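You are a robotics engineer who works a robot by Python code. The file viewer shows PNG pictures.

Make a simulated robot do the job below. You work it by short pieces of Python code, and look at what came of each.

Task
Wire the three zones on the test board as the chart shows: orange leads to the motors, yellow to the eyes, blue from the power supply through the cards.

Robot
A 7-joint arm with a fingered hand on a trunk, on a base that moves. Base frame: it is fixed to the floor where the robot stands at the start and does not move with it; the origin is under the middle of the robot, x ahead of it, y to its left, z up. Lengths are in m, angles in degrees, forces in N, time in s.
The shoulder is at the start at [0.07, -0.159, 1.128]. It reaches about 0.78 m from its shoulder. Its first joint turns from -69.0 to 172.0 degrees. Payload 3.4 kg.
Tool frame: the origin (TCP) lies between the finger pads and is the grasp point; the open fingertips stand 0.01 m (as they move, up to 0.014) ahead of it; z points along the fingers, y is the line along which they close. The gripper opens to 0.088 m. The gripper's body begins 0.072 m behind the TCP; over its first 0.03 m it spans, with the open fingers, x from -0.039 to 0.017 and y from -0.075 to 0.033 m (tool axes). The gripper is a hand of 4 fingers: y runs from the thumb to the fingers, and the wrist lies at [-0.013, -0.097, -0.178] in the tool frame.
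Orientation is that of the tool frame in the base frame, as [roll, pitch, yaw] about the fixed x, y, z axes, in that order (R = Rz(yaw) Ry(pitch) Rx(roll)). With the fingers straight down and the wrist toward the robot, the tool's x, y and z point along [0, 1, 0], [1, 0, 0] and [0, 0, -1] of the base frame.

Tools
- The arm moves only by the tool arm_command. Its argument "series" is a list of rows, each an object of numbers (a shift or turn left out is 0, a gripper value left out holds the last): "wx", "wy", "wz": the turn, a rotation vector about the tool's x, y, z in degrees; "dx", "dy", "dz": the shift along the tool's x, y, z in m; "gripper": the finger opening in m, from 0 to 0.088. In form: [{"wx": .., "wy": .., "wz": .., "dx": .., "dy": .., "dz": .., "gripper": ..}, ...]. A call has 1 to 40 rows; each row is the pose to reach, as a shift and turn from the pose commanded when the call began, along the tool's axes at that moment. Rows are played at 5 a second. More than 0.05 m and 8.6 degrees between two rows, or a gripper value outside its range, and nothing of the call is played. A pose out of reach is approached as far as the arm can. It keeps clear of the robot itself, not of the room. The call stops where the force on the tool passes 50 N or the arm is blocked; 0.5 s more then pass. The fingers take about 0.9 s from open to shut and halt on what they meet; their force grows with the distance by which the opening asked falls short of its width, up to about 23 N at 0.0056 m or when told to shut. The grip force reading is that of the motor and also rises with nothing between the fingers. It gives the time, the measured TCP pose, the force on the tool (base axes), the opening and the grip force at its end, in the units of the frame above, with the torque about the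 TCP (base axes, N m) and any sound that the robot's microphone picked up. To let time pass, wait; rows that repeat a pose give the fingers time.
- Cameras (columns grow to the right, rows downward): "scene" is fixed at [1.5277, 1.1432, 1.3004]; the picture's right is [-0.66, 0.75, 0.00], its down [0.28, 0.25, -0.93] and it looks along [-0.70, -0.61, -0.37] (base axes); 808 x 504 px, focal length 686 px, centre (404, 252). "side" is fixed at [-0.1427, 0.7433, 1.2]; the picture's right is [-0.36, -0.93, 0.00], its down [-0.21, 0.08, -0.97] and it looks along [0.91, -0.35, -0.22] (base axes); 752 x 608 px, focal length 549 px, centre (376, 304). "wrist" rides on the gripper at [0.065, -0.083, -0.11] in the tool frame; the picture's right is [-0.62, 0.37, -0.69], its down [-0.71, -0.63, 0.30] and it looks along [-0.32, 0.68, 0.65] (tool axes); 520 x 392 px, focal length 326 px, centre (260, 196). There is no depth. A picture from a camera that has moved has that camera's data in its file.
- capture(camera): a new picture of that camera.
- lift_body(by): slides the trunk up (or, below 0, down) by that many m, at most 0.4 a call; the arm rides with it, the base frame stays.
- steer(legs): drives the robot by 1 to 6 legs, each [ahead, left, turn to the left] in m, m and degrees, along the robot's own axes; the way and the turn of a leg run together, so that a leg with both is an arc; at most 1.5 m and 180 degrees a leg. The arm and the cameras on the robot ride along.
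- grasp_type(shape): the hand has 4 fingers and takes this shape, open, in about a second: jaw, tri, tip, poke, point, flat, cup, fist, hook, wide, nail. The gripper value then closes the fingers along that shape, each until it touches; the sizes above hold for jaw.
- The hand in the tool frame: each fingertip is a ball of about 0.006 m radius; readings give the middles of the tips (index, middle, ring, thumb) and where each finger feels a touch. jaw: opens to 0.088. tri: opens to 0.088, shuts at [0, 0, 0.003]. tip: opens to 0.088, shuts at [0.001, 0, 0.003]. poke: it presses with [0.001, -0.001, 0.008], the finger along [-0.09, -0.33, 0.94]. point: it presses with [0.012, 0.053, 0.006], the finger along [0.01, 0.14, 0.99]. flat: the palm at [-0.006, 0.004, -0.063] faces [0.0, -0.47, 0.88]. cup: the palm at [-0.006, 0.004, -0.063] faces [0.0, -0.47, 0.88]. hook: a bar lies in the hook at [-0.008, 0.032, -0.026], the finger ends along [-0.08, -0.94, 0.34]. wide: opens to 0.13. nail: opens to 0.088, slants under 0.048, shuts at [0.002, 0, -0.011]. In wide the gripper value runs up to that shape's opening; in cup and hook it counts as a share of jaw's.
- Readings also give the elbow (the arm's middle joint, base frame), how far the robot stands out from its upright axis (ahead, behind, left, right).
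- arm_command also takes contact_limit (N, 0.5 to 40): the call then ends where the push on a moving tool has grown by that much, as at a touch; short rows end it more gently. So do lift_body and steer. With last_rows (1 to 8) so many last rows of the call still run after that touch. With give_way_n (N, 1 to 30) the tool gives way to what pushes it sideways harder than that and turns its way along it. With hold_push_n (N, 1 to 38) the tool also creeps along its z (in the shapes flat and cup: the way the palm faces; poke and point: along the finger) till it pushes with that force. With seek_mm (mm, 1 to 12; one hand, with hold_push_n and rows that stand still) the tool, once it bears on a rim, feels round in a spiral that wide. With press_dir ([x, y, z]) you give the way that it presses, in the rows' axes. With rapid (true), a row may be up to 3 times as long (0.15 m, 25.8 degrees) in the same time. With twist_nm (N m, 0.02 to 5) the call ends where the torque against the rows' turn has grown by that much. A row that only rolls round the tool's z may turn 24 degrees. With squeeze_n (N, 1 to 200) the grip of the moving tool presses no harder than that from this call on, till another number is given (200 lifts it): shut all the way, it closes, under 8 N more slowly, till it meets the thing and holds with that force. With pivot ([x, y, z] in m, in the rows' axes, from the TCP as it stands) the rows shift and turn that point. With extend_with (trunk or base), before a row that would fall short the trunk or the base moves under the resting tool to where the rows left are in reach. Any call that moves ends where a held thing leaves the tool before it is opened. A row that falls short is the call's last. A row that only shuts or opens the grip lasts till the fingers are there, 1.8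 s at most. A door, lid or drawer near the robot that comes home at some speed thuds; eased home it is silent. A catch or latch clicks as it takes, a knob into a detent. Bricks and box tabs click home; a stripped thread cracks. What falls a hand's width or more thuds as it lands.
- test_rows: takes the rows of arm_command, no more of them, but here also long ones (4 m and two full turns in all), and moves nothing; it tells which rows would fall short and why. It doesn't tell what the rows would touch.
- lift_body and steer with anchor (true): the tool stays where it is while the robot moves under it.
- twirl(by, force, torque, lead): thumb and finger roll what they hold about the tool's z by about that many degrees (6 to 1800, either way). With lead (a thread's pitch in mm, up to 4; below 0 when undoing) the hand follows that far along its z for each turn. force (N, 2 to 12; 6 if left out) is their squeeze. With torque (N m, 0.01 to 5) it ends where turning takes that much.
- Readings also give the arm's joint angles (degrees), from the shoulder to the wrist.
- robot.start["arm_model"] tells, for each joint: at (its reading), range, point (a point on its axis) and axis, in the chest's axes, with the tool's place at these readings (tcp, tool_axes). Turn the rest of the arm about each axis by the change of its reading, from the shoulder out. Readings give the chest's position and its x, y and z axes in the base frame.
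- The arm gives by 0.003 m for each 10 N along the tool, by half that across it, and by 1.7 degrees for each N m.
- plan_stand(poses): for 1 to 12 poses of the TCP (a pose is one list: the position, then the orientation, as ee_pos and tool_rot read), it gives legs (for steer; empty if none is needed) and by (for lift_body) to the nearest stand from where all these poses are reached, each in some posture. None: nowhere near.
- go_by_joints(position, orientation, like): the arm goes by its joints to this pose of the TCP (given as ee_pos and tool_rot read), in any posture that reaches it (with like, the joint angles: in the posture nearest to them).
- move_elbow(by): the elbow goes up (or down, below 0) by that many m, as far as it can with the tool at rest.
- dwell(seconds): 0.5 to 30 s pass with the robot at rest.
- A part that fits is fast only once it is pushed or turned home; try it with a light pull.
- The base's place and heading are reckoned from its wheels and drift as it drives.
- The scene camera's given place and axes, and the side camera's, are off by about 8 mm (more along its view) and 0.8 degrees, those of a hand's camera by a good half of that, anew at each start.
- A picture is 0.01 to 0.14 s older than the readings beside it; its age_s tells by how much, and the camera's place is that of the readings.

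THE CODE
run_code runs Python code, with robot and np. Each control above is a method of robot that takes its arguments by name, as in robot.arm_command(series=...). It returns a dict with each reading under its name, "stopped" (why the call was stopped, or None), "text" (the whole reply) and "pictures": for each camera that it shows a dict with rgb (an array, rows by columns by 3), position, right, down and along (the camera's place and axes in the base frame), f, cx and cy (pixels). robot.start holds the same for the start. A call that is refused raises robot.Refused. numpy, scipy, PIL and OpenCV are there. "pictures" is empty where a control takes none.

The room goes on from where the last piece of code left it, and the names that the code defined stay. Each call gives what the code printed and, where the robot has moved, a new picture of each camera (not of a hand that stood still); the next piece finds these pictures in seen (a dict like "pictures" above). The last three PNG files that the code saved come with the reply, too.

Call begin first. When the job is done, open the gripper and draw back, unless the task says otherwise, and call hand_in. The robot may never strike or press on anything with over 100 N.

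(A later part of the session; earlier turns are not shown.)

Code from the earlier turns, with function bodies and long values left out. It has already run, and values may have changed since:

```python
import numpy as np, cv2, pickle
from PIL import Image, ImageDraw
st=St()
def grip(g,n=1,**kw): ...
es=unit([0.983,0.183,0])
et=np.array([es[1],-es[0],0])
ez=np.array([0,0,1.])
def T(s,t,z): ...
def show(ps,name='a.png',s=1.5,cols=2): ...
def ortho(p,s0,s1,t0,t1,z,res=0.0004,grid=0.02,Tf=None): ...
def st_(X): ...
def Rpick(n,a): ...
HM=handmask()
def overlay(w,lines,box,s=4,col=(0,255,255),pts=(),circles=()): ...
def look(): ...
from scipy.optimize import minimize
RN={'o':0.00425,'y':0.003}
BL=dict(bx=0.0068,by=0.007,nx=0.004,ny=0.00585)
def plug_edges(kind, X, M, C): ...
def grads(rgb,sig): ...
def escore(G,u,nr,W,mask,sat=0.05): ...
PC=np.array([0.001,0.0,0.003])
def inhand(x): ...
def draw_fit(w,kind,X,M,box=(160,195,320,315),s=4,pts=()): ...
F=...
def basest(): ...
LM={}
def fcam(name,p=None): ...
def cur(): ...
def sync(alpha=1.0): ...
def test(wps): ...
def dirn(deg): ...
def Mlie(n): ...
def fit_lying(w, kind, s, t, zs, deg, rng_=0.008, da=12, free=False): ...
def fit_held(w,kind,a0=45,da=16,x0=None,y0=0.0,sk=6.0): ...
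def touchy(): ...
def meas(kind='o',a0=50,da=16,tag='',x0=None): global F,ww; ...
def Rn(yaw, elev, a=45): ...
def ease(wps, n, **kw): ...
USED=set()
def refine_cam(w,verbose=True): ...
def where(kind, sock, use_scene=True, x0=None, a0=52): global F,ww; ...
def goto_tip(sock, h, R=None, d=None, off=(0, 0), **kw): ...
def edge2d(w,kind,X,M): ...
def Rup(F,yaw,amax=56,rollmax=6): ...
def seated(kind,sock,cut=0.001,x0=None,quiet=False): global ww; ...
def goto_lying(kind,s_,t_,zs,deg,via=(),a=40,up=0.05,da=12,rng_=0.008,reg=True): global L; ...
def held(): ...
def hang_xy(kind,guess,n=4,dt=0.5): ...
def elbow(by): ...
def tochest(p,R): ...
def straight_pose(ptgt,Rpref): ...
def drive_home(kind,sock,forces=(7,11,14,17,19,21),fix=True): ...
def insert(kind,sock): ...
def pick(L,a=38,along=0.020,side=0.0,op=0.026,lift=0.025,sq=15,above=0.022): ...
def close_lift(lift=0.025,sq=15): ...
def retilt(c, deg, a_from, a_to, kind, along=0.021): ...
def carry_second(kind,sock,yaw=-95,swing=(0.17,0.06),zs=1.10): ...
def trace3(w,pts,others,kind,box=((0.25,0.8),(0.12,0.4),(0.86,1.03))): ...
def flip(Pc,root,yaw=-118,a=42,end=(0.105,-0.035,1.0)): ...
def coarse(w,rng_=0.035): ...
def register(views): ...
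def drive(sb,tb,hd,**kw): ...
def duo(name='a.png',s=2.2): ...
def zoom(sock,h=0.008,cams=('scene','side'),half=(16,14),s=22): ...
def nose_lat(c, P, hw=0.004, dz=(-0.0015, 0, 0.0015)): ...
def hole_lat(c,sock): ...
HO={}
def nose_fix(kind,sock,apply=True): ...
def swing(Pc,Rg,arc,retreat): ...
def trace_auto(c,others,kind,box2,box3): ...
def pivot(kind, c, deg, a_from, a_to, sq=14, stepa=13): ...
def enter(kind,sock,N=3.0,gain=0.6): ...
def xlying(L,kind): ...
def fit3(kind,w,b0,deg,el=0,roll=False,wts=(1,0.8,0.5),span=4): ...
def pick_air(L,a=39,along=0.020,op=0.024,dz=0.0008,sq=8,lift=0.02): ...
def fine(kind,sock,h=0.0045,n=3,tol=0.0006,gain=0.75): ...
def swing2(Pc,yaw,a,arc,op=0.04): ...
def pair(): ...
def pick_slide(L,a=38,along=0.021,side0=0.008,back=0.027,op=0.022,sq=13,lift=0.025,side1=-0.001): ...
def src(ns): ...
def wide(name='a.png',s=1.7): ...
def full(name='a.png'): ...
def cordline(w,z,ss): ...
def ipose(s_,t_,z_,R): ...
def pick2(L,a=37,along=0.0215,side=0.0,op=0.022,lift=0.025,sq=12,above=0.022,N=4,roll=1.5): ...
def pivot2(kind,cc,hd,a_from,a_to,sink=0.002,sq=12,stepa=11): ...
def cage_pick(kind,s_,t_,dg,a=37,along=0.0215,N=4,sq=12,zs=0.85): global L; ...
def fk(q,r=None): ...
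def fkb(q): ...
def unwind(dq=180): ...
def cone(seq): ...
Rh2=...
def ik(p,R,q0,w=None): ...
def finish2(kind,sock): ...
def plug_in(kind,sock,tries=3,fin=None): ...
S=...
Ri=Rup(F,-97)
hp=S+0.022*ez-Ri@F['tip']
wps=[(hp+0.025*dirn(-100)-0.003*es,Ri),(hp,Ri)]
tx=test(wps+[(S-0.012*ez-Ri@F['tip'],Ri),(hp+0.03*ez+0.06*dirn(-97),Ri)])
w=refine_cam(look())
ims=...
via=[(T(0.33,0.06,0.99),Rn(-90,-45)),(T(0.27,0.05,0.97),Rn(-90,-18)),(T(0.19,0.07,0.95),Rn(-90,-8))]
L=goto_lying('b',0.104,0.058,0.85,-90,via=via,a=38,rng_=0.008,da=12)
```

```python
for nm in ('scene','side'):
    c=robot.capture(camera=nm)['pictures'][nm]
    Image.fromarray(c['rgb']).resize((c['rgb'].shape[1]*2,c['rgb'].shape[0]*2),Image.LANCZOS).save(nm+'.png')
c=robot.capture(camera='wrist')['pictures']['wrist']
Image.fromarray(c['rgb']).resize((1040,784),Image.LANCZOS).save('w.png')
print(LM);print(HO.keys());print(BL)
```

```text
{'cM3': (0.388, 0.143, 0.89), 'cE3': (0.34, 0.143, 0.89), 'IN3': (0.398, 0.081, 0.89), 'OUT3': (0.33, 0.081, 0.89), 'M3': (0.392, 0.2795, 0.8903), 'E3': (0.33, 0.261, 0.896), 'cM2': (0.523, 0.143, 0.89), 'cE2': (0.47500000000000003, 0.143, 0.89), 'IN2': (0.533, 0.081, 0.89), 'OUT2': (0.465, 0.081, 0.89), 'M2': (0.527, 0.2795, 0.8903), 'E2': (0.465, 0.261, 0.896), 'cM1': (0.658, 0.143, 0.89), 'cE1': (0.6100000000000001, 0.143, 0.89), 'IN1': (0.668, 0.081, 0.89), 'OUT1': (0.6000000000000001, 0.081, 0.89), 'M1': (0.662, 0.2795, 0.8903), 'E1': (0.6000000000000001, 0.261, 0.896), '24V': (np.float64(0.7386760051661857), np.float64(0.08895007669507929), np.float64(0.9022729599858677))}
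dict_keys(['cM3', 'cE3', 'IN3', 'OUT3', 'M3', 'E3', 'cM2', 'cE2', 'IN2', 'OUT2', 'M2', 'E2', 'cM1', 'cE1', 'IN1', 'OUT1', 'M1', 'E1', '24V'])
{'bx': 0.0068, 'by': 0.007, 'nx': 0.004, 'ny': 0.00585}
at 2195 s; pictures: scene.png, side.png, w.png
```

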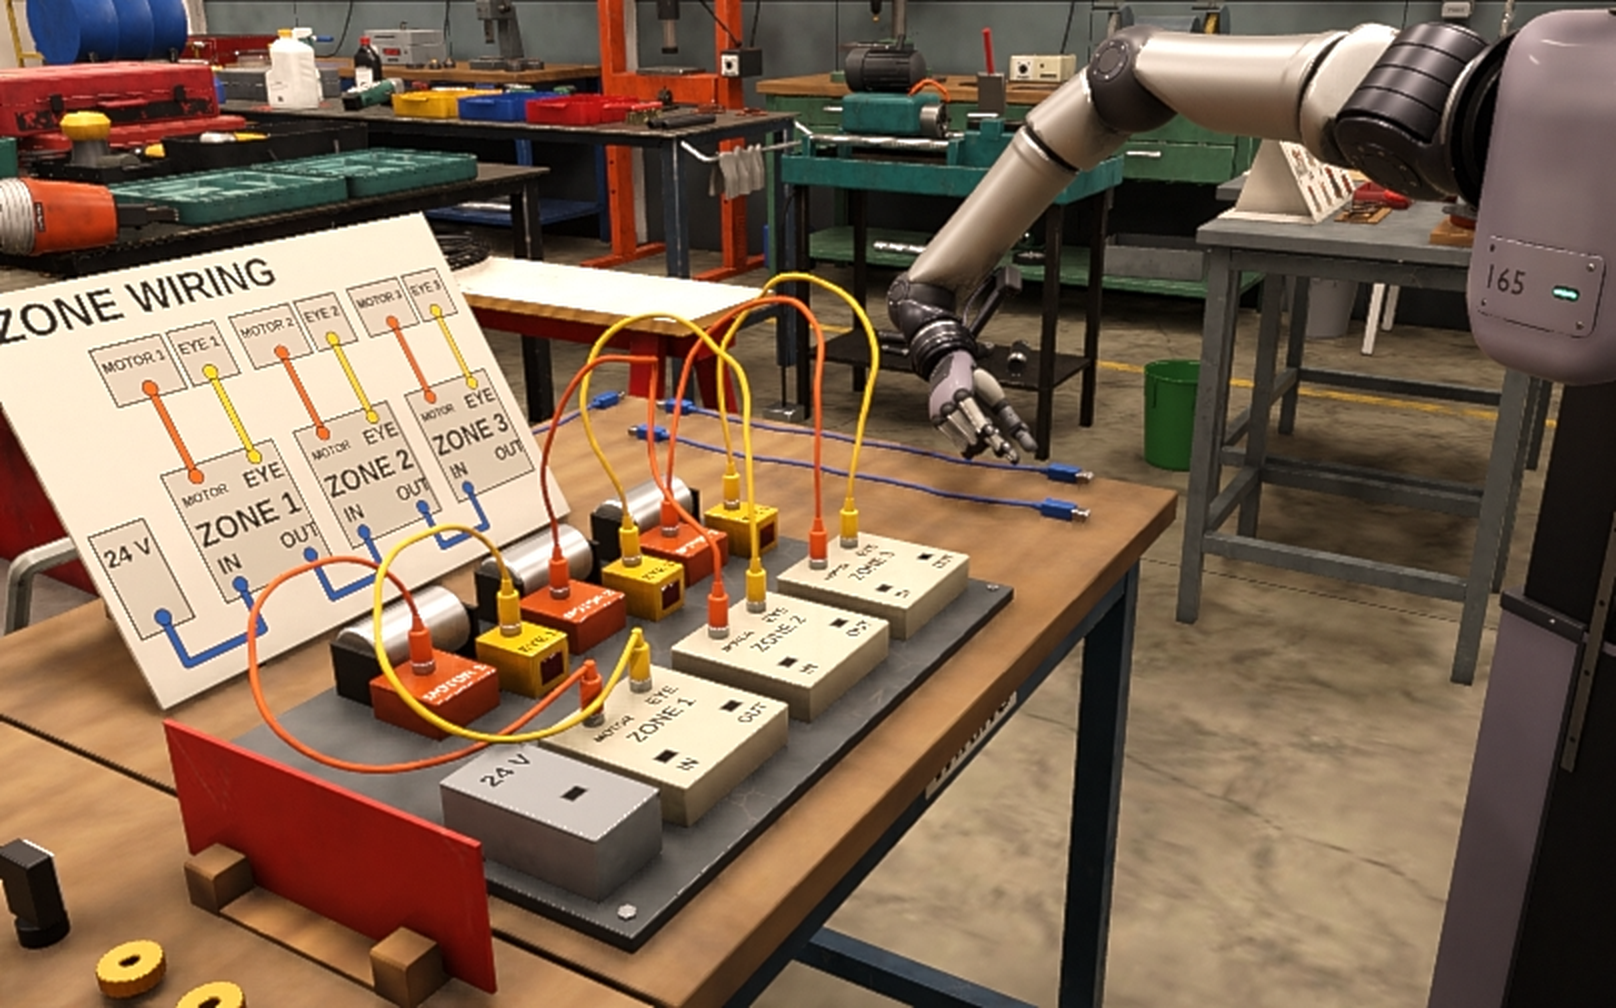

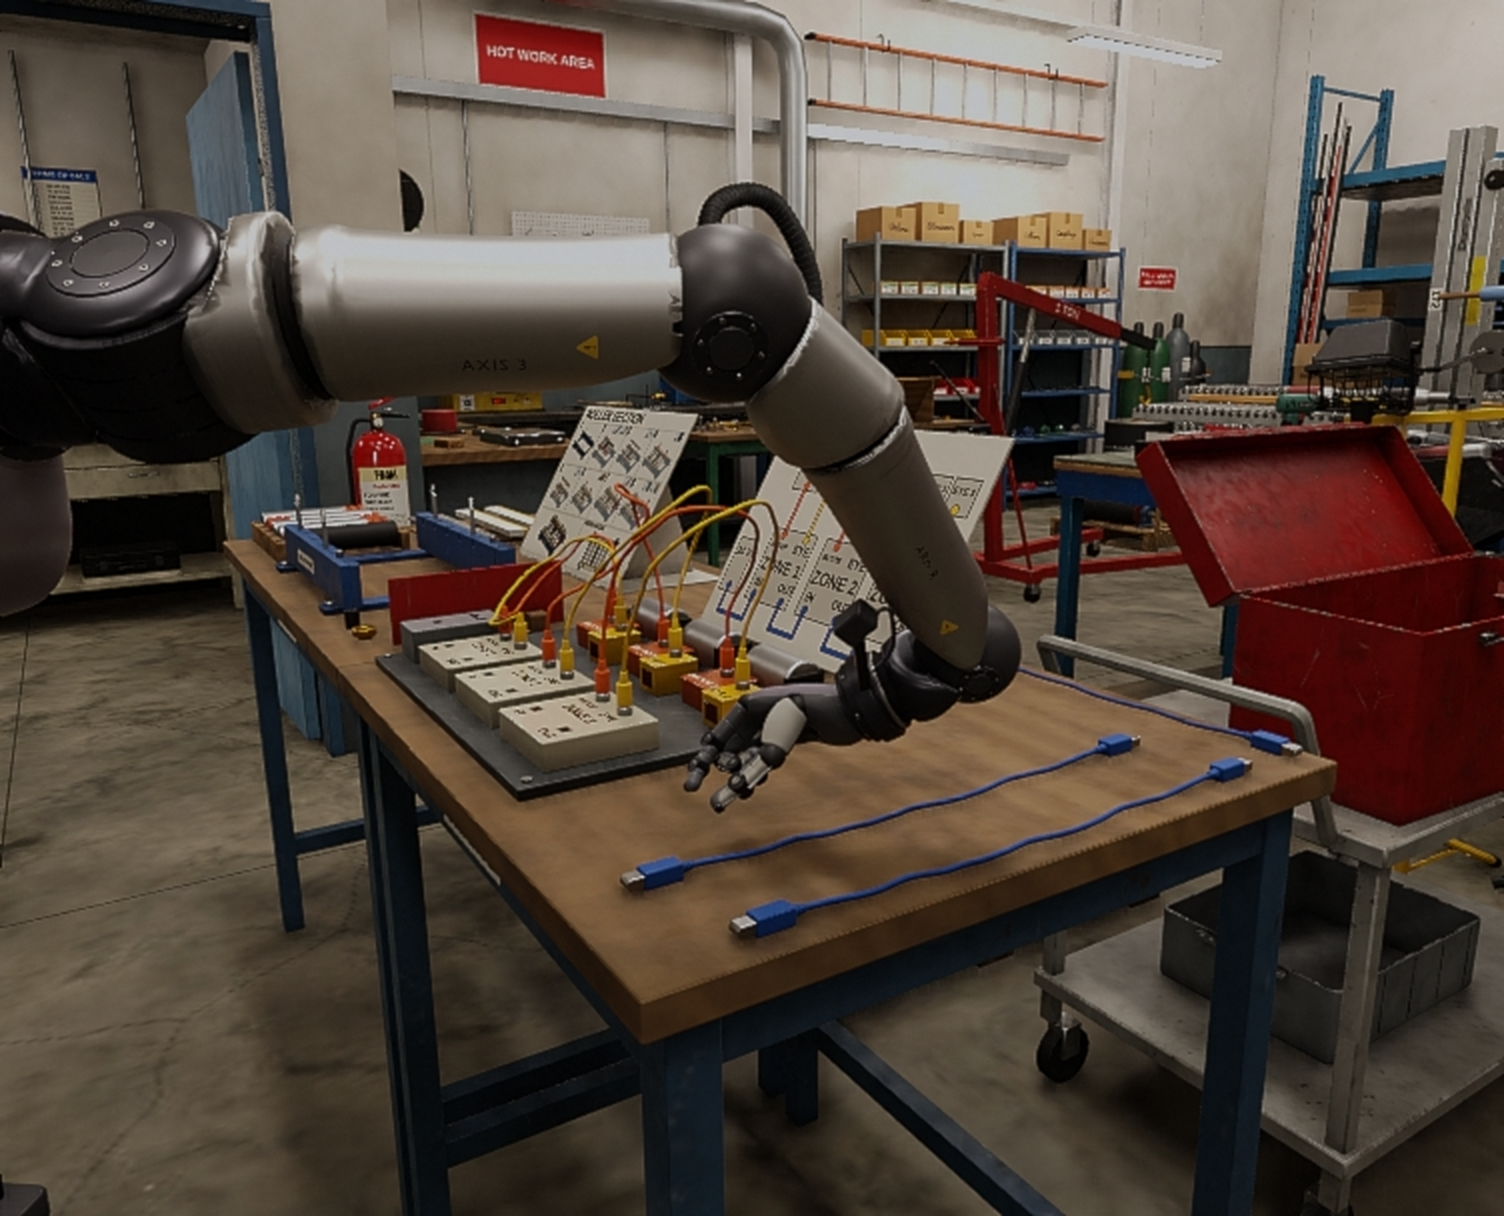

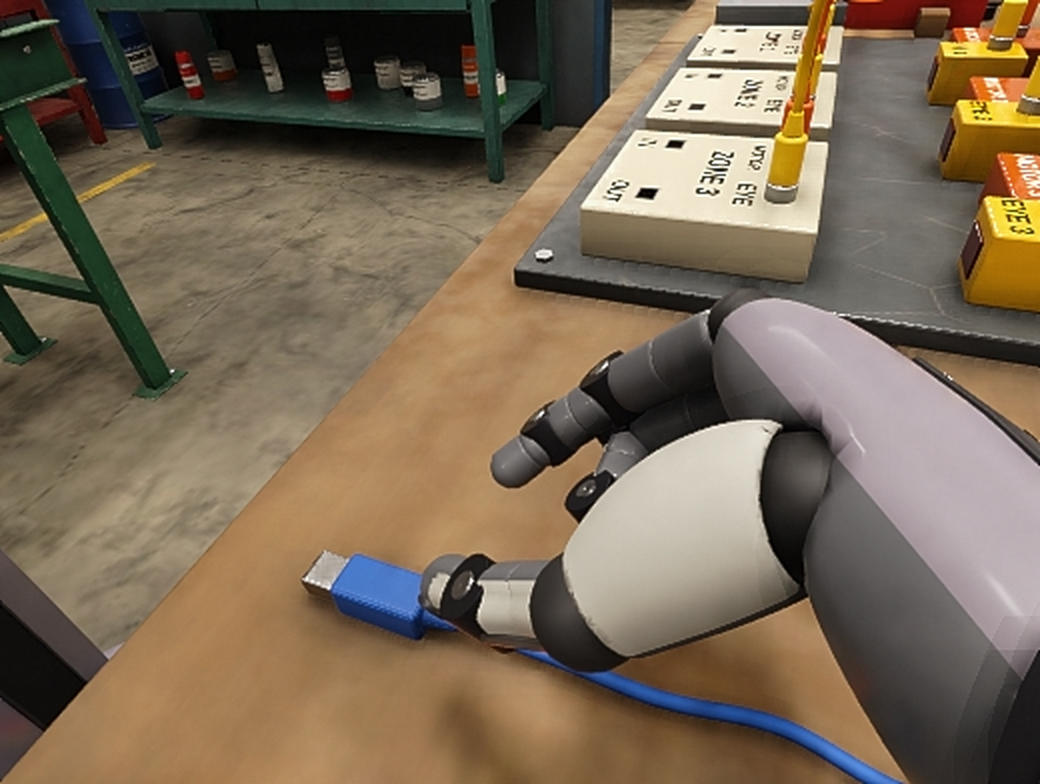

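```python
import dis,io,contextlib
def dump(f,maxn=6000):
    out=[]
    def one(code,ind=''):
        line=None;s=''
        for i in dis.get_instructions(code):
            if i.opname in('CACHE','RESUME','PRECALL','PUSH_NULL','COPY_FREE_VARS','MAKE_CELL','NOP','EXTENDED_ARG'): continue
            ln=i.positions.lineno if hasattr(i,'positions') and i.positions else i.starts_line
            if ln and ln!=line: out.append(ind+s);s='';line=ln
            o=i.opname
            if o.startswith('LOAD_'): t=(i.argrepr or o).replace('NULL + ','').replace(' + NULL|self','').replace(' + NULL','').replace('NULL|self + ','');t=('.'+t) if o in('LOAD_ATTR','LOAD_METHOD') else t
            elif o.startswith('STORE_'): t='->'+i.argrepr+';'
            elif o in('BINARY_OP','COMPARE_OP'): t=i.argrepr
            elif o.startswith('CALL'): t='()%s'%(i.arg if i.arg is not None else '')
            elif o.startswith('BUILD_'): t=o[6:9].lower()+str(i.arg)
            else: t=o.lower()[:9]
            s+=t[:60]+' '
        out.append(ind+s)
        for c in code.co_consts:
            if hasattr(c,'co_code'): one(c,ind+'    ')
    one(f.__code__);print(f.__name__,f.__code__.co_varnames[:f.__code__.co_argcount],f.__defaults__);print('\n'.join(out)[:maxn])
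dump(plug_edges);dump(inhand);dump(Mlie);dump(fit_held);dump(touchy);dump(goto_tip);print(PC,RN)
```

```text
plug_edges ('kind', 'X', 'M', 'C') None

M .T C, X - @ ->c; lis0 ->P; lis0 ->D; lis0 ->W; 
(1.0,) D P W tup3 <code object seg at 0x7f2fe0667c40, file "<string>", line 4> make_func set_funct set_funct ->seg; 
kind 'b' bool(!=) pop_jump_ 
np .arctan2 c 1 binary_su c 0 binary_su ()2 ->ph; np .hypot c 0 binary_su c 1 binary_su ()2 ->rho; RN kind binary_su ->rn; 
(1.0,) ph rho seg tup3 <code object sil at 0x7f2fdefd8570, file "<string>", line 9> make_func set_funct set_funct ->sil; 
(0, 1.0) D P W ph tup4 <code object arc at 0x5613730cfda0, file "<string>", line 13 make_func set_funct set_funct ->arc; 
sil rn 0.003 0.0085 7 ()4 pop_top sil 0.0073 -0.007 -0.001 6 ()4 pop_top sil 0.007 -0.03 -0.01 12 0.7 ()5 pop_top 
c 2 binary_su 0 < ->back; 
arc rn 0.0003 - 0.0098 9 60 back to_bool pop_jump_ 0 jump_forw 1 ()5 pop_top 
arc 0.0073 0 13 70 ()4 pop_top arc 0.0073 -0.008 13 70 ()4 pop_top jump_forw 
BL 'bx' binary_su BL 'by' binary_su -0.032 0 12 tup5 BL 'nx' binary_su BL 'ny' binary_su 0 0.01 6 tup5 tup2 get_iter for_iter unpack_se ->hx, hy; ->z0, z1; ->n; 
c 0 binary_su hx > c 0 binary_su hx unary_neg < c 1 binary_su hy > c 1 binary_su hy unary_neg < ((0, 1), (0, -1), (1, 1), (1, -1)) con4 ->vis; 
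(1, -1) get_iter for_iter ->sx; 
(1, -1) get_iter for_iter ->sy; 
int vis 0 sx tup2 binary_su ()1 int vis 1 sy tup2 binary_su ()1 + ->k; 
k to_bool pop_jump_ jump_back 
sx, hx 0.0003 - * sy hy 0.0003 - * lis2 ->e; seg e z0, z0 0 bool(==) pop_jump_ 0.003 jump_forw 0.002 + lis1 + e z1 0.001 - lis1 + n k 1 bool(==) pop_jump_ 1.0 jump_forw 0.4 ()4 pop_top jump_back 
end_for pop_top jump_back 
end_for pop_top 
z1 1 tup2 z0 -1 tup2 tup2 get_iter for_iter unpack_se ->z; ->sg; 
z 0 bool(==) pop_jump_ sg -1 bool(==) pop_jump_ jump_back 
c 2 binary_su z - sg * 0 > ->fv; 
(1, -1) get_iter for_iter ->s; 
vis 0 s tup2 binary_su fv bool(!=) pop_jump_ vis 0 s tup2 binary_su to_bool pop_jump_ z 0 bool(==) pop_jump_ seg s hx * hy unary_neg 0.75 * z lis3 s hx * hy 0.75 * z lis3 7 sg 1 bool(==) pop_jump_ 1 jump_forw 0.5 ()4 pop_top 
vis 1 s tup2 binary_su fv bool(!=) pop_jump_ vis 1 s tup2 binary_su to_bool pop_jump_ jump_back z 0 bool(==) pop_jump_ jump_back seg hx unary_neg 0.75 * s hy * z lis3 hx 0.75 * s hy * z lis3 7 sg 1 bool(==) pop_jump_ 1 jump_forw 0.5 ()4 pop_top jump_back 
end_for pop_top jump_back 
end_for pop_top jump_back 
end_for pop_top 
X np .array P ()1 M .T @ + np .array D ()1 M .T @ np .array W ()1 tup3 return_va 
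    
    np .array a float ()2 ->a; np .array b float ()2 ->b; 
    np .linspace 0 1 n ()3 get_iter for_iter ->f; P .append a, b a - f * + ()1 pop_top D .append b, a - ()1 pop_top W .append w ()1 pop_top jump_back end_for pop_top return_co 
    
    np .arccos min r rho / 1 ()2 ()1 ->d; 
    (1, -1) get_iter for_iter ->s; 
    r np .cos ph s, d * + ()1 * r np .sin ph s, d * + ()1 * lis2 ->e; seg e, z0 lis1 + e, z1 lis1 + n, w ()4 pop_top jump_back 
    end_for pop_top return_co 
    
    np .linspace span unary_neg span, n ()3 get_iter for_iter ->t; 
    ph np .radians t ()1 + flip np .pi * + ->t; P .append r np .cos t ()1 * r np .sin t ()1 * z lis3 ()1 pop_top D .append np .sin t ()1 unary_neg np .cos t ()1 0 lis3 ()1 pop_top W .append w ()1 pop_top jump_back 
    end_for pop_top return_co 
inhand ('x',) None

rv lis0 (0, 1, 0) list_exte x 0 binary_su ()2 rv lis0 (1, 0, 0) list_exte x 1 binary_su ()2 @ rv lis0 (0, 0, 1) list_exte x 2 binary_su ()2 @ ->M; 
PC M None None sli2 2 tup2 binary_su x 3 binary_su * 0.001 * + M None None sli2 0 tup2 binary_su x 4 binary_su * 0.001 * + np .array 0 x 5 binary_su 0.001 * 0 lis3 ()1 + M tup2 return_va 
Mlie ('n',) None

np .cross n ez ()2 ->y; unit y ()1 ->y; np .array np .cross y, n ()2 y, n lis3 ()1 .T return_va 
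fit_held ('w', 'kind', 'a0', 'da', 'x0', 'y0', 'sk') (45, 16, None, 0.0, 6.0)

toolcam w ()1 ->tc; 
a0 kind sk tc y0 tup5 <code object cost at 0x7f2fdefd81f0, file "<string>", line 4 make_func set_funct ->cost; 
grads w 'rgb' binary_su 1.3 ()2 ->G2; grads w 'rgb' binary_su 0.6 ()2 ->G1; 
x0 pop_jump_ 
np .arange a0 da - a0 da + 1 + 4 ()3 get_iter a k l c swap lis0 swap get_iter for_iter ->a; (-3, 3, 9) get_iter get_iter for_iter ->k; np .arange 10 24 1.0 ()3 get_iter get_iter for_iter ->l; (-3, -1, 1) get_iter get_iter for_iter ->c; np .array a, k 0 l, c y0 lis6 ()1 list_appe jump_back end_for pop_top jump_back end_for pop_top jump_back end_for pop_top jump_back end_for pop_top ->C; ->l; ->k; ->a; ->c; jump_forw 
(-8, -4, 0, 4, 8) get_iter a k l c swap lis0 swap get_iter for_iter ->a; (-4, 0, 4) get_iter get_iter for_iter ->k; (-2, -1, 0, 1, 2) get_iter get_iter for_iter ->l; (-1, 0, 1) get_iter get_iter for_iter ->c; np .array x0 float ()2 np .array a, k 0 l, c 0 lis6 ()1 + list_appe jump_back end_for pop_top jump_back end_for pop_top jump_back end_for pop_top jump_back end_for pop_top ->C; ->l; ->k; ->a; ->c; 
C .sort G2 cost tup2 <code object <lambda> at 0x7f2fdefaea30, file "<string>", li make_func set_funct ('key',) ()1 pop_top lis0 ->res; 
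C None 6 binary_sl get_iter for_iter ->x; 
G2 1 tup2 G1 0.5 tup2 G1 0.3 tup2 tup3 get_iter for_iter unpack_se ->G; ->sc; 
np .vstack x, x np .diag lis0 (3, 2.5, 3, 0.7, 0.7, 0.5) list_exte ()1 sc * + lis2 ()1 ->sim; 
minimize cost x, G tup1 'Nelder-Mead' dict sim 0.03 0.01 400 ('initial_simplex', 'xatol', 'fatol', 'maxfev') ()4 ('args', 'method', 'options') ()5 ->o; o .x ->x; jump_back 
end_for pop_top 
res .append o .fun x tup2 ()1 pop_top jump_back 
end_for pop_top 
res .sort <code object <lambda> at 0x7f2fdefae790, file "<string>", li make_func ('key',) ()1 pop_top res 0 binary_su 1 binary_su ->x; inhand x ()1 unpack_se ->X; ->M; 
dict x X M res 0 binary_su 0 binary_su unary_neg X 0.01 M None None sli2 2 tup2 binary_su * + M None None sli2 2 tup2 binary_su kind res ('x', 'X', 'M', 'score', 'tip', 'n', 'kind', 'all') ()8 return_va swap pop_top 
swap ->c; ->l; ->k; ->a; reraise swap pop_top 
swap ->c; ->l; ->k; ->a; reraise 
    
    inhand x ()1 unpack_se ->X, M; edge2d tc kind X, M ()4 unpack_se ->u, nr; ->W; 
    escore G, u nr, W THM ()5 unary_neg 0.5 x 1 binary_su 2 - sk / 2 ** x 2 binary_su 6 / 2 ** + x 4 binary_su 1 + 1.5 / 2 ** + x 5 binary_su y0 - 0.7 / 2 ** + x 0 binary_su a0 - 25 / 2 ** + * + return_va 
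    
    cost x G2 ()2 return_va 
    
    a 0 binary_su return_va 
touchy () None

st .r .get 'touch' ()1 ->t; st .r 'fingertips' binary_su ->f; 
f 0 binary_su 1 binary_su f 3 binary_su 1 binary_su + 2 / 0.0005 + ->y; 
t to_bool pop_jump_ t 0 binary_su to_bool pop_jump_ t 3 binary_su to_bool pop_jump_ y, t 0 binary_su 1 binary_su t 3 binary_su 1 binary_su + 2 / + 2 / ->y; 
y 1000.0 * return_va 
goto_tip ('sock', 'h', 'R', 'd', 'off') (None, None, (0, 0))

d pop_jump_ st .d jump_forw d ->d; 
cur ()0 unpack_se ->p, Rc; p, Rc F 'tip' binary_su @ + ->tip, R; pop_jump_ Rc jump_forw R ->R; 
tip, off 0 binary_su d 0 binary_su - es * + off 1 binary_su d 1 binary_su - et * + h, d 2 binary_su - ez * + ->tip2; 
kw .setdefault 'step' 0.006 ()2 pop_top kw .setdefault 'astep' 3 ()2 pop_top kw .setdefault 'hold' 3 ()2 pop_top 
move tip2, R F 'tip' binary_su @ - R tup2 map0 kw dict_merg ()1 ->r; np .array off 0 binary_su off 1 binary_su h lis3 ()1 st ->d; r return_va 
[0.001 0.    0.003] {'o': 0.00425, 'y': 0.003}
at 2195 s; pictures: none, as the robot has not moved
```

```python
w=look();wA=w
print(L.keys(),st_(L['X']),L['n']@np.array([es,et,ez]).T)
im1=overlay(w,[],(140,255,240,335),10)
c=fcam('side');im2=overlay(c,[],(300,415,420,480),10)
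Image.fromarray(im1).save('a.png');Image.fromarray(im2).save('b.png')
print(st_(w['position']))
```

```text
dict_keys(['X', 'M', 'n', 'x', 'score', 'kind', 'im']) [0.1021 0.0432 0.8575] [-0.0186 -0.9996  0.0204]
[0.0197 0.1483 1.031 ]
at 2195 s; pictures: a.png, b.png
```

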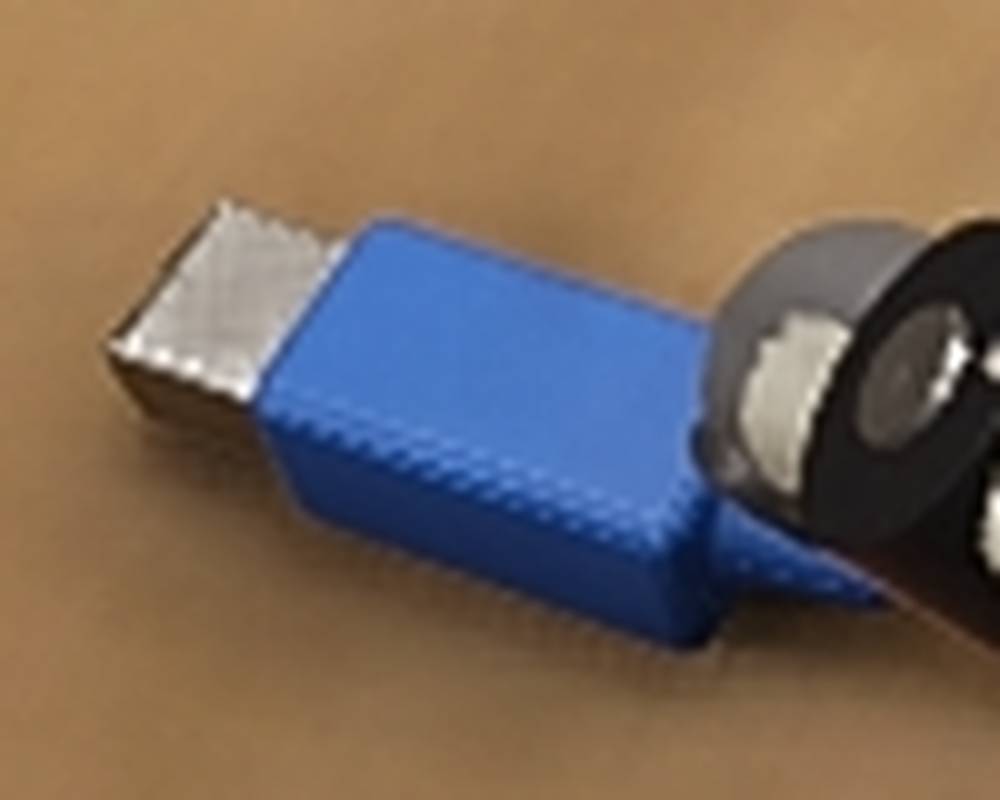

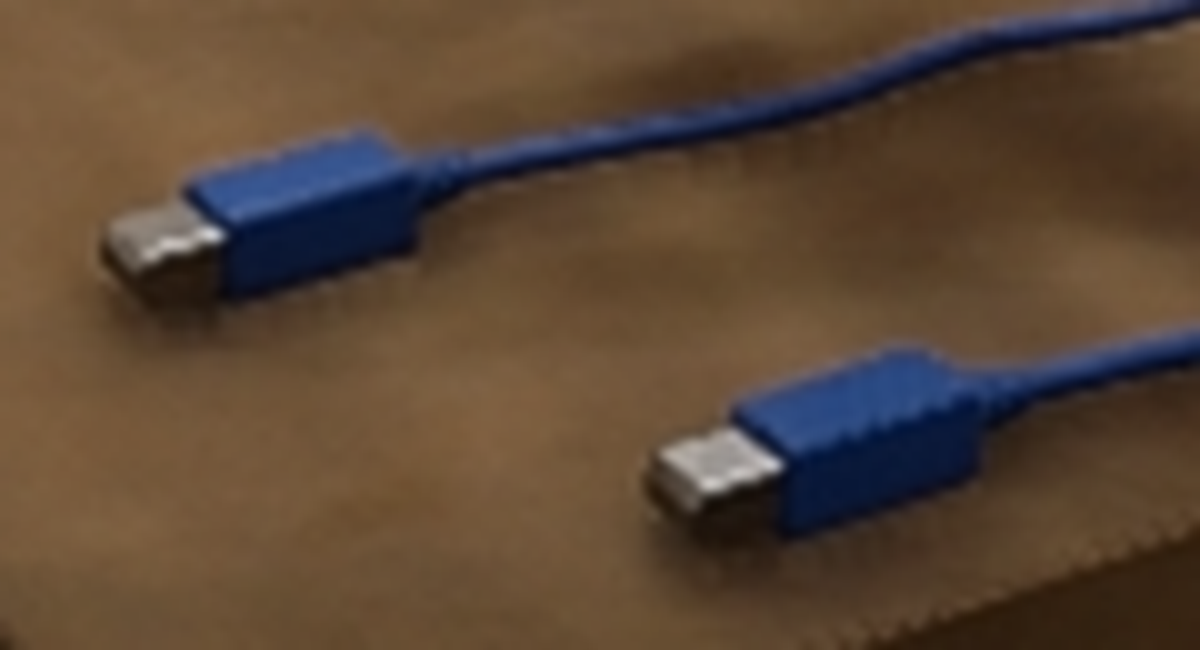

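```python
_old_pe=plug_edges if '_old_pe' not in globals() else _old_pe
BL.update(bl=0.029,nl=0.0098,rr=0.0012)
def blue_edges(X,M,C):
    c=M.T@(C-X);P=[];D=[];W=[]
    def seg(a,b,n,w=1.0):
        a=np.array(a,float);b=np.array(b,float)
        for f in np.linspace(0,1,n): P.append(a+(b-a)*f);D.append(b-a);W.append(w)
    for hx,hy,z0,z1,n,rr in((BL['bx'],BL['by'],-BL['bl'],0,12,BL['rr']*0.3),(BL['nx'],BL['ny'],0,BL['nl'],6,0.0001)):
        vis={(0,1):c[0]>hx,(0,-1):c[0]<-hx,(1,1):c[1]>hy,(1,-1):c[1]<-hy}
        for sx in(1,-1):
            for sy in(1,-1):
                k=int(vis[0,sx])+int(vis[1,sy])
                if not k: continue
                e=[sx*(hx-rr),sy*(hy-rr)];seg(e+[z0+(0.003 if z0==0 else 0.002)],e+[z1-0.0015],n,1.0 if k==1 else 0.4)
        for z,sg in((z1,1),(z0,-1)):
            if z==0 and sg==-1: continue
            fv=(c[2]-z)*sg>0;ch=0.0005 if z>0 else rr
            for s_ in(1,-1):
                if vis[0,s_]!=fv or (vis[0,s_] and z==0): seg([s_*(hx-ch),-hy*0.7,z-sg*rr],[s_*(hx-ch),hy*0.7,z-sg*rr],7,1 if sg==1 else 0.5)
                if vis[1,s_]!=fv or (vis[1,s_] and z==0): seg([-hx*0.7,s_*(hy-ch),z-sg*rr],[hx*0.7,s_*(hy-ch),z-sg*rr],7,1 if sg==1 else 0.5)
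    return X+np.array(P)@M.T,np.array(D)@M.T,np.array(W)
def plug_edges(kind,X,M,C):
    return blue_edges(X,M,C) if kind=='b' else _old_pe(kind,X,M,C)
wr=refine_cam(wA);print(st_(wr['position']))
cs=fcam('side');Gw=grads(wr['rgb'],0.6);Gs=grads(cs['rgb'],0.6);Gw2=grads(wr['rgb'],1.2);Gs2=grads(cs['rgb'],1.0)
maskw=cv2.GaussianBlur(HM.astype(np.float32),(0,0),1)
def setp(x):
    BL.update(bx=x[3]*1e-3,by=x[4]*1e-3,bl=x[5]*1e-3,nx=x[6]*1e-3,ny=x[7]*1e-3,nl=x[8]*1e-3)
    M=Mlie(dirn(x[2]));X=T(x[0]*1e-3,x[1]*1e-3,0.85+x[3]*1e-3+x[13]*1e-3)
    X2=X+x[9]*1e-3*et+x[10]*1e-3*ez;X3=T(0.008+x[11]*1e-3,0.074+x[12]*1e-3,0.85+x[3]*1e-3)+x[10]*1e-3*ez
    return X,M,X2,X3,Mlie(dirn(x[14]))
def cost(x,Gw,Gs):
    X,M,X2,X3,M3=setp(x);u,nr,W=edge2d(wr,'b',X,M);W=W*(1-(u[:,0]>210)*(u[:,1]<305))
    a=escore(Gw,u,nr,W,None);u,nr,W=edge2d(cs,'b',X2,M);b=escore(Gs,u,nr,W,None);u,nr,W=edge2d(cs,'b',X3,M3);c_=escore(Gs,u,nr,W,None)
    return -a-0.5*b-0.5*c_+0.5*(x[13]/1)**2
x=np.array([102.1,43.2,-91,6.8,7,29,4,5.85,9.8,0,0,0,0,0,-90.])
st.cut=None
# coarse for side
best=min(([a,b] for a in np.arange(-8,8.1,1) for b in np.arange(-4,4.1,1)),key=lambda v:cost(np.r_[x[:9],v,x[11:]],Gw2,Gs2));x[9:11]=best
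best=min(([a,b] for a in np.arange(-10,10.1,2) for b in np.arange(-14,14.1,2)),key=lambda v:cost(np.r_[x[:11],v,x[13:]],Gw2,Gs2));x[11:13]=best
for G in((Gw2,Gs2),(Gw,Gs),(Gw,Gs)):
    o=minimize(cost,x,args=G,method='Nelder-Mead',options=dict(initial_simplex=np.vstack([x,x+np.diag([.7,.7,2,.5,.5,1,.4,.4,.7,1,1,1,1,.5,2])]),maxfev=2500,xatol=0.02,fatol=0.005));x=o.x;print(np.round(x,2),o.fun)
X,M,X2,X3,M3=setp(x)
show([draw_fit(wr,'b',X,M,(140,255,240,335),8),draw_fit(cs,'b',X2,M,(300,415,360,463),13)],s=1)
```

```text
no landmarks
[0.0197 0.1483 1.031 ]
[102.3   42.82 -91.42   6.69   7.27  27.8    4.94   6.41  10.44   0.23  -2.19   0.26   2.61  -0.09 -90.73] -128.210546119436
[102.32  42.73 -91.17   6.59   7.31  28.09   4.72   6.2   10.48   0.22  -2.2    0.48   2.41   0.14 -90.33] -152.5756968902156
[102.36  42.71 -91.11   6.58   7.32  28.12   4.71   6.23  10.51   0.28  -2.2    0.52   2.43   0.13 -90.18] -152.5855514413489
Traceback (most recent call last):
  File "code310", line 45, in <module>
    show([draw_fit(wr,'b',X,M,(140,255,240,335),8),draw_fit(cs,'b',X2,M,(300,415,360,463),13)],s=1)
    ~~~~^^^^^^^^^^^^^^^^^^^^^^^^^^^^^^^^^^^^^^^^^^^^^^^^^^^^^^^^^^^^^^^^^^^^^^^^^^^^^^^^^^^^^^^^^^^
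  File "code7", line 5, in show
    im=np.vstack([np.hstack(ims[i:i+cols]) for i in range(0,len(ims),cols)])
                  ~~~~~~~~~^^^^^^^^^^^^^^^
ValueError: all the input array dimensions except for the concatenation axis must match exactly, but along dimension 0, the array at index 0 has size 640 and the array at index 1 has size 624
at 2195 s; pictures: none, as the robot has not moved
```

```python
show([draw_fit(wr,'b',X,M,(140,255,240,335),8),draw_fit(cs,'b',X2,M,(300,415,360,455),16)][:1],s=1)
Image.fromarray(draw_fit(cs,'b',X2,M,(300,415,360,455),16)).save('b.png');print(BL)
dump(fit_lying);dump(where);dump(seated)
```

```text
{'bx': np.float64(0.006579748622183176), 'by': np.float64(0.007315659989760125), 'nx': np.float64(0.004707224003934199), 'ny': np.float64(0.006229665860955946), 'bl': np.float64(0.028116375377062817), 'nl': np.float64(0.010510096920507734), 'rr': 0.0012}
fit_lying ('w', 'kind', 's', 't', 'zs', 'deg', 'rng_', 'da', 'free') (0.008, 12, False)

w 'rgb' binary_su .shape 1 binary_su 520 bool(==) pop_jump_ cv2 .GaussianBlur HM .astype np .float32 ()1 (0, 0) 1 ()3 jump_forw None ->mask; 
zs tup1 <code object XM at 0x7f2fdfa76430, file "<string>", line 44> make_func set_funct ->XM; 
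XM free kind mask w tup5 <code object cost at 0x7f2fdefd1f10, file "<string>", line 4 make_func set_funct ->cost; 
grads w 'rgb' binary_su 1.6 ()2 ->G2; grads w 'rgb' binary_su 0.7 ()2 ->G1; np .arange rng_ unary_neg rng_ 1e-06 + 0.002 ()3 ->g; 
g get_iter a b c swap lis0 swap get_iter for_iter ->a, g; get_iter get_iter for_iter ->b; np .arange da unary_neg da 1 + 6 ()3 get_iter get_iter for_iter ->c; np .array s, a + 1000.0 * t, b + 1000.0 * deg, c + 0 0 0 lis6 ()1 list_appe jump_back end_for pop_top jump_back end_for pop_top jump_back end_for pop_top ->C; ->b; ->a; ->c; 
C .sort G2 cost tup2 <code object <lambda> at 0x7f2fdefaeb10, file "<string>", li make_func set_funct ('key',) ()1 pop_top lis0 ->res; 
C None 4 binary_sl get_iter for_iter ->x; 
G2 1 tup2 G1 0.4 tup2 tup2 get_iter for_iter unpack_se ->G; ->sc; 
minimize cost x G tup1 'Nelder-Mead' dict np .vstack x x np .diag lis0 (1, 1, 3, 1, 0.4, 2) list_exte ()1 sc * + lis2 ()1 0.05 0.02 400 ('initial_simplex', 'xatol', 'fatol', 'maxfev') ()4 ('args', 'method', 'options') ()5 ->o; o .x ->x; jump_back 
end_for pop_top 
res .append o .fun x tup2 ()1 pop_top jump_back 
end_for pop_top 
res .sort <code object <lambda> at 0x7f2fdefae950, file "<string>", li make_func ('key',) ()1 pop_top res 0 binary_su 1 binary_su ->x; XM x ()1 unpack_se ->X; ->M; 
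proj w X 0.01 M None None sli2 2 tup2 binary_su * - ()2 ->u; int u 0 binary_su ()1 60 - int u 1 binary_su ()1 50 - int u 0 binary_su ()1 60 + int u 1 binary_su ()1 50 + tup4 ->box; 
print 'lying' np .round x 1 ()2 'score' round res 0 binary_su 0 binary_su unary_neg ()1 ()4 pop_top 
dict X M M None None sli2 2 tup2 binary_su x res 0 binary_su 0 binary_su unary_neg kind draw_fit w kind X M box 4 ()6 ('X', 'M', 'n', 'x', 'score', 'kind', 'im') ()7 return_va swap pop_top 
swap ->c; ->b; ->a; reraise 
    
    dirn x 2 binary_su ()1 ->n; unit n ez np .tan np .radians x 3 binary_su ()1 ()1 * + ()1 ->n; 
    Mlie n ()1 rv lis0 (0, 0, 1) list_exte x 5 binary_su ()2 @ ->M; 
    T x 0 binary_su 0.001 * x 1 binary_su 0.001 * zs 0.0071 + x 4 binary_su 0.001 * + ()3 0.016 n * + M tup2 return_va 
    
    edge2d w kind lis2 XM x ()1 list_exte ()6 ()0 unpack_se ->u, nr; ->W; escore G, u nr, W mask ()5 unary_neg 0.5 x 3 binary_su free to_bool pop_jump_ 8 jump_forw 1 / 2 ** x 4 binary_su free to_bool pop_jump_ 5 jump_forw 0.3 / 2 ** + x 5 binary_su free to_bool pop_jump_ 30 jump_forw 2 / 2 ** + * + return_va 
    
    cost x G2 ()2 return_va 
    
    a 0 binary_su return_va 
where ('kind', 'sock', 'use_scene', 'x0', 'a0') (True, None, 52)

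look ()0 ->ww; fit_held ww kind, a0 touchy ()0 x0 ('a0', 'y0', 'x0') ()5 ->F; 
refine_cam ww ()1 ->w2, w2; 'tool' binary_su unpack_se ->p, Rr; p, Rr F 'X' binary_su @ + ->X, Rr; F 'M' binary_su @ ->M, p; Rr F 'tip' binary_su @ + ->tip; T LM sock binary_su ()0 ->Sx; np .array es et ez lis3 ()1 ->Bm; 
Bm, tip Sx - @ ->d1; draw_fit w2, kind X, M (130, 190, 290, 310) 4 Sx lis1 ('pts',) ()7 lis1 ->ims, d1; ->d2; 
use_scene to_bool pop_jump_ 
fcam 'scene' ()1 ->c; scene_shift c kind, X M ()4 unpack_se ->sh; ->q; 
unit tip, w2 'position' binary_su - ()1 ->v; 8.999999999999999e-08 np .eye 3 ()1 * 1.4399999999999998e-06 np .outer v v ()2 * + ->Cv; 
np .array c 'right' binary_su c 'down' binary_su lis2 ()1 ->H; Cv H .T @ np .linalg .inv H Cv @ H .T @ np .diag 0.0004 0.0008 lis2 ()1 2 ** + ()1 @ ->K; K sh @ ->dx; 
Bm, tip dx + Sx - @ ->d2; proj c X ()2 .astype int ()1 ->u; 
ims .append draw_fit c kind, X sh H @ + M u 0 binary_su 20 - u 1 binary_su 20 - u 0 binary_su 20 + u 1 binary_su 20 + tup4 12 Sx lis1 ('pts',) ()7 ()1 pop_top 
print ' scene shift' np .round sh 1000.0 * 1 ()2 'q' round q 2 ()2 ()4 pop_top 
Bm, M None None sli2 2 tup2 binary_su @ ->n; 
print ' fit' np .round F 'x' binary_su 1 ()2 round F 'score' binary_su ()1 '| tip-socket mm' np .round d1 1000.0 * 1 ()2 '->' np .round d2 1000.0 * 1 ()2 '| lean s,t' np .round np .degrees n None 2 binary_sl ()1 1 ()2 '| cam z' round w2 'position' binary_su 2 binary_su 3 ()2 ()11 pop_top 
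np .hstack ims ()1 st ->im; d1 st ->d1; d2 st ->d; n st ->n; 
d2 return_va 
seated ('kind', 'sock', 'cut', 'x0', 'quiet') (0.001, None, False)

look ()0 ->ww; refine_cam ww False ()2 ->w2, w2; 'tool' binary_su unpack_se ->p; ->Rr; T LM sock binary_su ()0 ->Sx; np .array es et ez lis3 ()1 ->Bm; toolcam ww ()1 ->tc; touchy ()0 ->y0; 
Rr Sx p tup3 <code object geo at 0x7f2fdf855790, file "<string>", line 5> make_func set_funct ->geo; 
geo kind tc x0 y0 tup5 <code object cost at 0x7f2fdf860b70, file "<string>", line 8 make_func set_funct ->cost; 
cut st ->cut; grads ww 'rgb' binary_su 1.3 ()2 ->G2; grads ww 'rgb' binary_su 0.6 ()2 ->G1; 
(-6, -3, 0, 3, 6) get_iter a k l c swap lis0 swap get_iter for_iter ->a; (-6, -3, 0, 3, 6) get_iter get_iter for_iter ->k; (-4, -3, -2, -1, 0, 1, 2) get_iter get_iter for_iter ->l; (-1, 0, 1) get_iter get_iter for_iter ->c; np .array x0 float ()2 np .array a, k 0 l, c 0 lis6 ()1 + list_appe jump_back end_for pop_top jump_back end_for pop_top jump_back end_for pop_top jump_back end_for pop_top ->C; ->l; ->k; ->a; ->c; 
C .sort G2 cost tup2 <code object <lambda> at 0x7f2fdefaf9f0, file "<string>", li make_func set_funct ('key',) ()1 pop_top lis0 ->res; 
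C None 3 binary_sl get_iter for_iter ->x; 
G2 1 tup2 G1 0.5 tup2 G1 0.3 tup2 tup3 get_iter for_iter unpack_se ->G; ->sc; 
minimize cost x, G tup1 'Nelder-Mead' dict np .vstack x, x np .diag lis0 (3, 2.5, 3, 0.7, 0.7, 0.5) list_exte ()1 sc * + lis2 ()1 0.03 0.01 400 ('initial_simplex', 'xatol', 'fatol', 'maxfev') ()4 ('args', 'method', 'options') ()5 ->o; o .x ->x; jump_back 
end_for pop_top 
res .append o .fun x tup2 ()1 pop_top jump_back 
end_for pop_top 
res .sort <code object <lambda> at 0x7f2fdefafe50, file "<string>", li make_func ('key',) ()1 pop_top res 0 binary_su 1 binary_su ->x; geo x ()1 unpack_se ->X; ->M; ->Xw; ->n; ->e; None st ->cut; 
dict x X M M None None sli2 2 tup2 binary_su X 0.01 M None None sli2 2 tup2 binary_su * + kind res 0 binary_su 0 binary_su unary_neg ('x', 'X', 'M', 'n', 'tip', 'kind', 'score') ()7 st ->G; Bm Xw Sx - @ st ->d; Bm n @ st ->n; e st ->e; 
print '   fit' np .round x 1 ()2 round res 0 binary_su 0 binary_su unary_neg ()1 '| gap' round st .d 2 binary_su 1000.0 * 1 ()2 'off' np .round Bm None 2 sli2 None 2 sli2 tup2 binary_su e @ 1000.0 * 1 ()2 '| lean' np .round np .degrees st .n None 2 binary_sl ()1 1 ()2 ()9 pop_top 
draw_fit tc kind X M (150, 195, 310, 315) 4 ()6 return_va swap pop_top 
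swap ->c; ->l; ->k; ->a; reraise 
    
    inhand x ()1 unpack_se ->X, M; p Rr X @ + ->Xw; Rr M None None sli2 2 tup2 binary_su @ ->n; Sx 2 binary_su 0.003 - Xw 2 binary_su - n 2 binary_su / ->k; 
    X, M Xw, n Xw, k n * + Sx - None 2 binary_sl tup5 return_va 
    
    geo x ()1 unpack_se ->X, M; ->Xw, n; ->e; edge2d tc kind X, M ()4 unpack_se ->u, nr; ->W; 
    escore G, u nr, W THM ()5 unary_neg 0.5 x 1 binary_su 2 - 8 / 2 ** x 2 binary_su 6 / 2 ** + x 4 binary_su 1.8 + 1.5 / 2 ** + x 5 binary_su y0 - 0.7 / 2 ** + x 0 binary_su x0 0 binary_su - 12 / 2 ** + e, e @ 2.5e-07 / + * + return_va 
    
    cost x G2 ()2 return_va 
    
    a 0 binary_su return_va
at 2195 s; pictures: a.png, b.png
```

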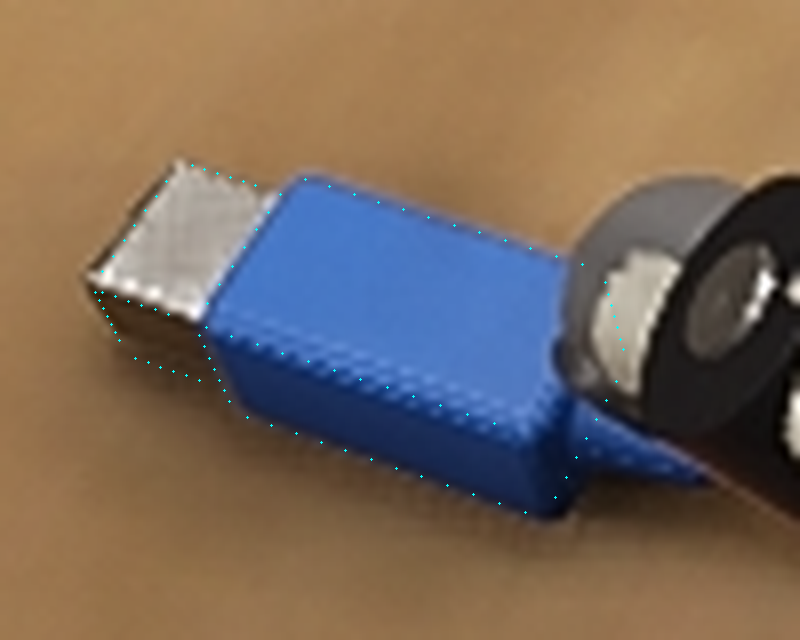

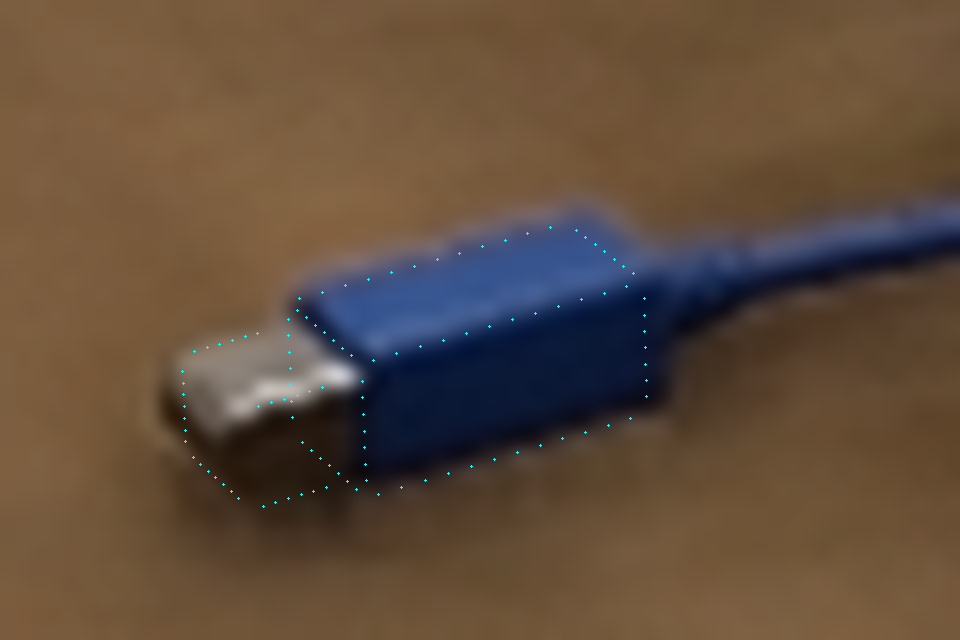

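```python
BL.update(bx=0.0066,by=0.0073,bl=0.0287,nx=0.0044,ny=0.0061,nl=0.0103)
print(np.round(basest(),3),st.r['joint angles'],st.r.get('chest'))
print([k for k in st.r.keys()])
dump(test);dump(ik);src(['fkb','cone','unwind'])
def shifted(W,ds,dt): return [(p-ds*es-dt*et,R) for p,R in W]
Rp=Rpick(dirn(-91),36)
seq=[(T(0.102,0.10,0.93),Rp),(T(0.102,0.064,0.857),Rp),(T(0.102,0.064,0.89),Rp),(T(0.12,0.14,1.03),Rn(-80,12)),(T(0.15,0.17,1.18),Rn(-50,35)),(T(0.18,0.15,1.32),Rh2),(T(0.225,0.09,1.42),Rh2),(T(0.47,0.07,1.42),Rn(-10,50,42)),(T(0.47,0.07,1.36),Rn(-10,50,42)),(T(0.67,0.07,1.28),Rn(-10,40,42)),(T(0.70,0.07,1.18),Rn(-40,10,42)),(T(0.71,0.06,1.08),Rn(-80,-42,45)),(T(0.7387,0.089,0.97),Rn(-90,-90,50)),(T(0.7387,0.089,0.92),Rn(-90,-90,50))]
for ds,dt in((0.13,-0.032),(0.10,-0.02)):
    print(ds,test(shifted(seq,ds,dt)))
```

```text
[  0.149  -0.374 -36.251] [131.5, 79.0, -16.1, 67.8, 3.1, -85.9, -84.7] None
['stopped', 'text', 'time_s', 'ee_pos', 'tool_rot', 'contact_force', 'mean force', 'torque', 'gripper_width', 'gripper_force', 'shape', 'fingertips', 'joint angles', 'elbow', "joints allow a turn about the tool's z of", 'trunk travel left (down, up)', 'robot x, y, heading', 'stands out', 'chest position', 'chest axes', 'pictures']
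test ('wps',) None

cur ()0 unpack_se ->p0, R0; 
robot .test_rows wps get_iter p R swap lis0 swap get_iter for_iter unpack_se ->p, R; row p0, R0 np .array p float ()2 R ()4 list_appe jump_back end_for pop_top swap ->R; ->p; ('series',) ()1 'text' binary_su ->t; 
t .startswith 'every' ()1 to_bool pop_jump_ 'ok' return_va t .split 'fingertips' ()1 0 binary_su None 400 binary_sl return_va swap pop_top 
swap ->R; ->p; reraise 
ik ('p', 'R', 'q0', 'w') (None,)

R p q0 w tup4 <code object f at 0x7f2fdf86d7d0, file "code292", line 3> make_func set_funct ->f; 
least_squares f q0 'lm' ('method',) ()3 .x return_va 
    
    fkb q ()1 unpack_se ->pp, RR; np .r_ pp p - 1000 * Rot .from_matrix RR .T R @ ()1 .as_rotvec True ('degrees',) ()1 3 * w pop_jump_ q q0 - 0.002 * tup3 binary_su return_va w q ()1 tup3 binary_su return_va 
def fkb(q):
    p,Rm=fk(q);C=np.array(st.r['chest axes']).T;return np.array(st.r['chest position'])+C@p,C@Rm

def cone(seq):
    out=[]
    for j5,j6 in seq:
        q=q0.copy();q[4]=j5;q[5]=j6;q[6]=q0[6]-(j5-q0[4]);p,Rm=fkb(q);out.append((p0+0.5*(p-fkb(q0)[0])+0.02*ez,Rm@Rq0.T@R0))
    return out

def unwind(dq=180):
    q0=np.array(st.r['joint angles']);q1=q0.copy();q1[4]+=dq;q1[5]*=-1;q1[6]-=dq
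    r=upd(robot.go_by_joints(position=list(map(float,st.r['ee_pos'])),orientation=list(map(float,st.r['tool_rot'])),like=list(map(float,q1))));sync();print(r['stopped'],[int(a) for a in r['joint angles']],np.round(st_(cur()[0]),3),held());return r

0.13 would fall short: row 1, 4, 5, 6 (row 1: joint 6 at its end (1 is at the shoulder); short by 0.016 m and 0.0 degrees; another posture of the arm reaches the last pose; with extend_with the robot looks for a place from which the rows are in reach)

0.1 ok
at 2195 s; pictures: scene, wrist, side
```

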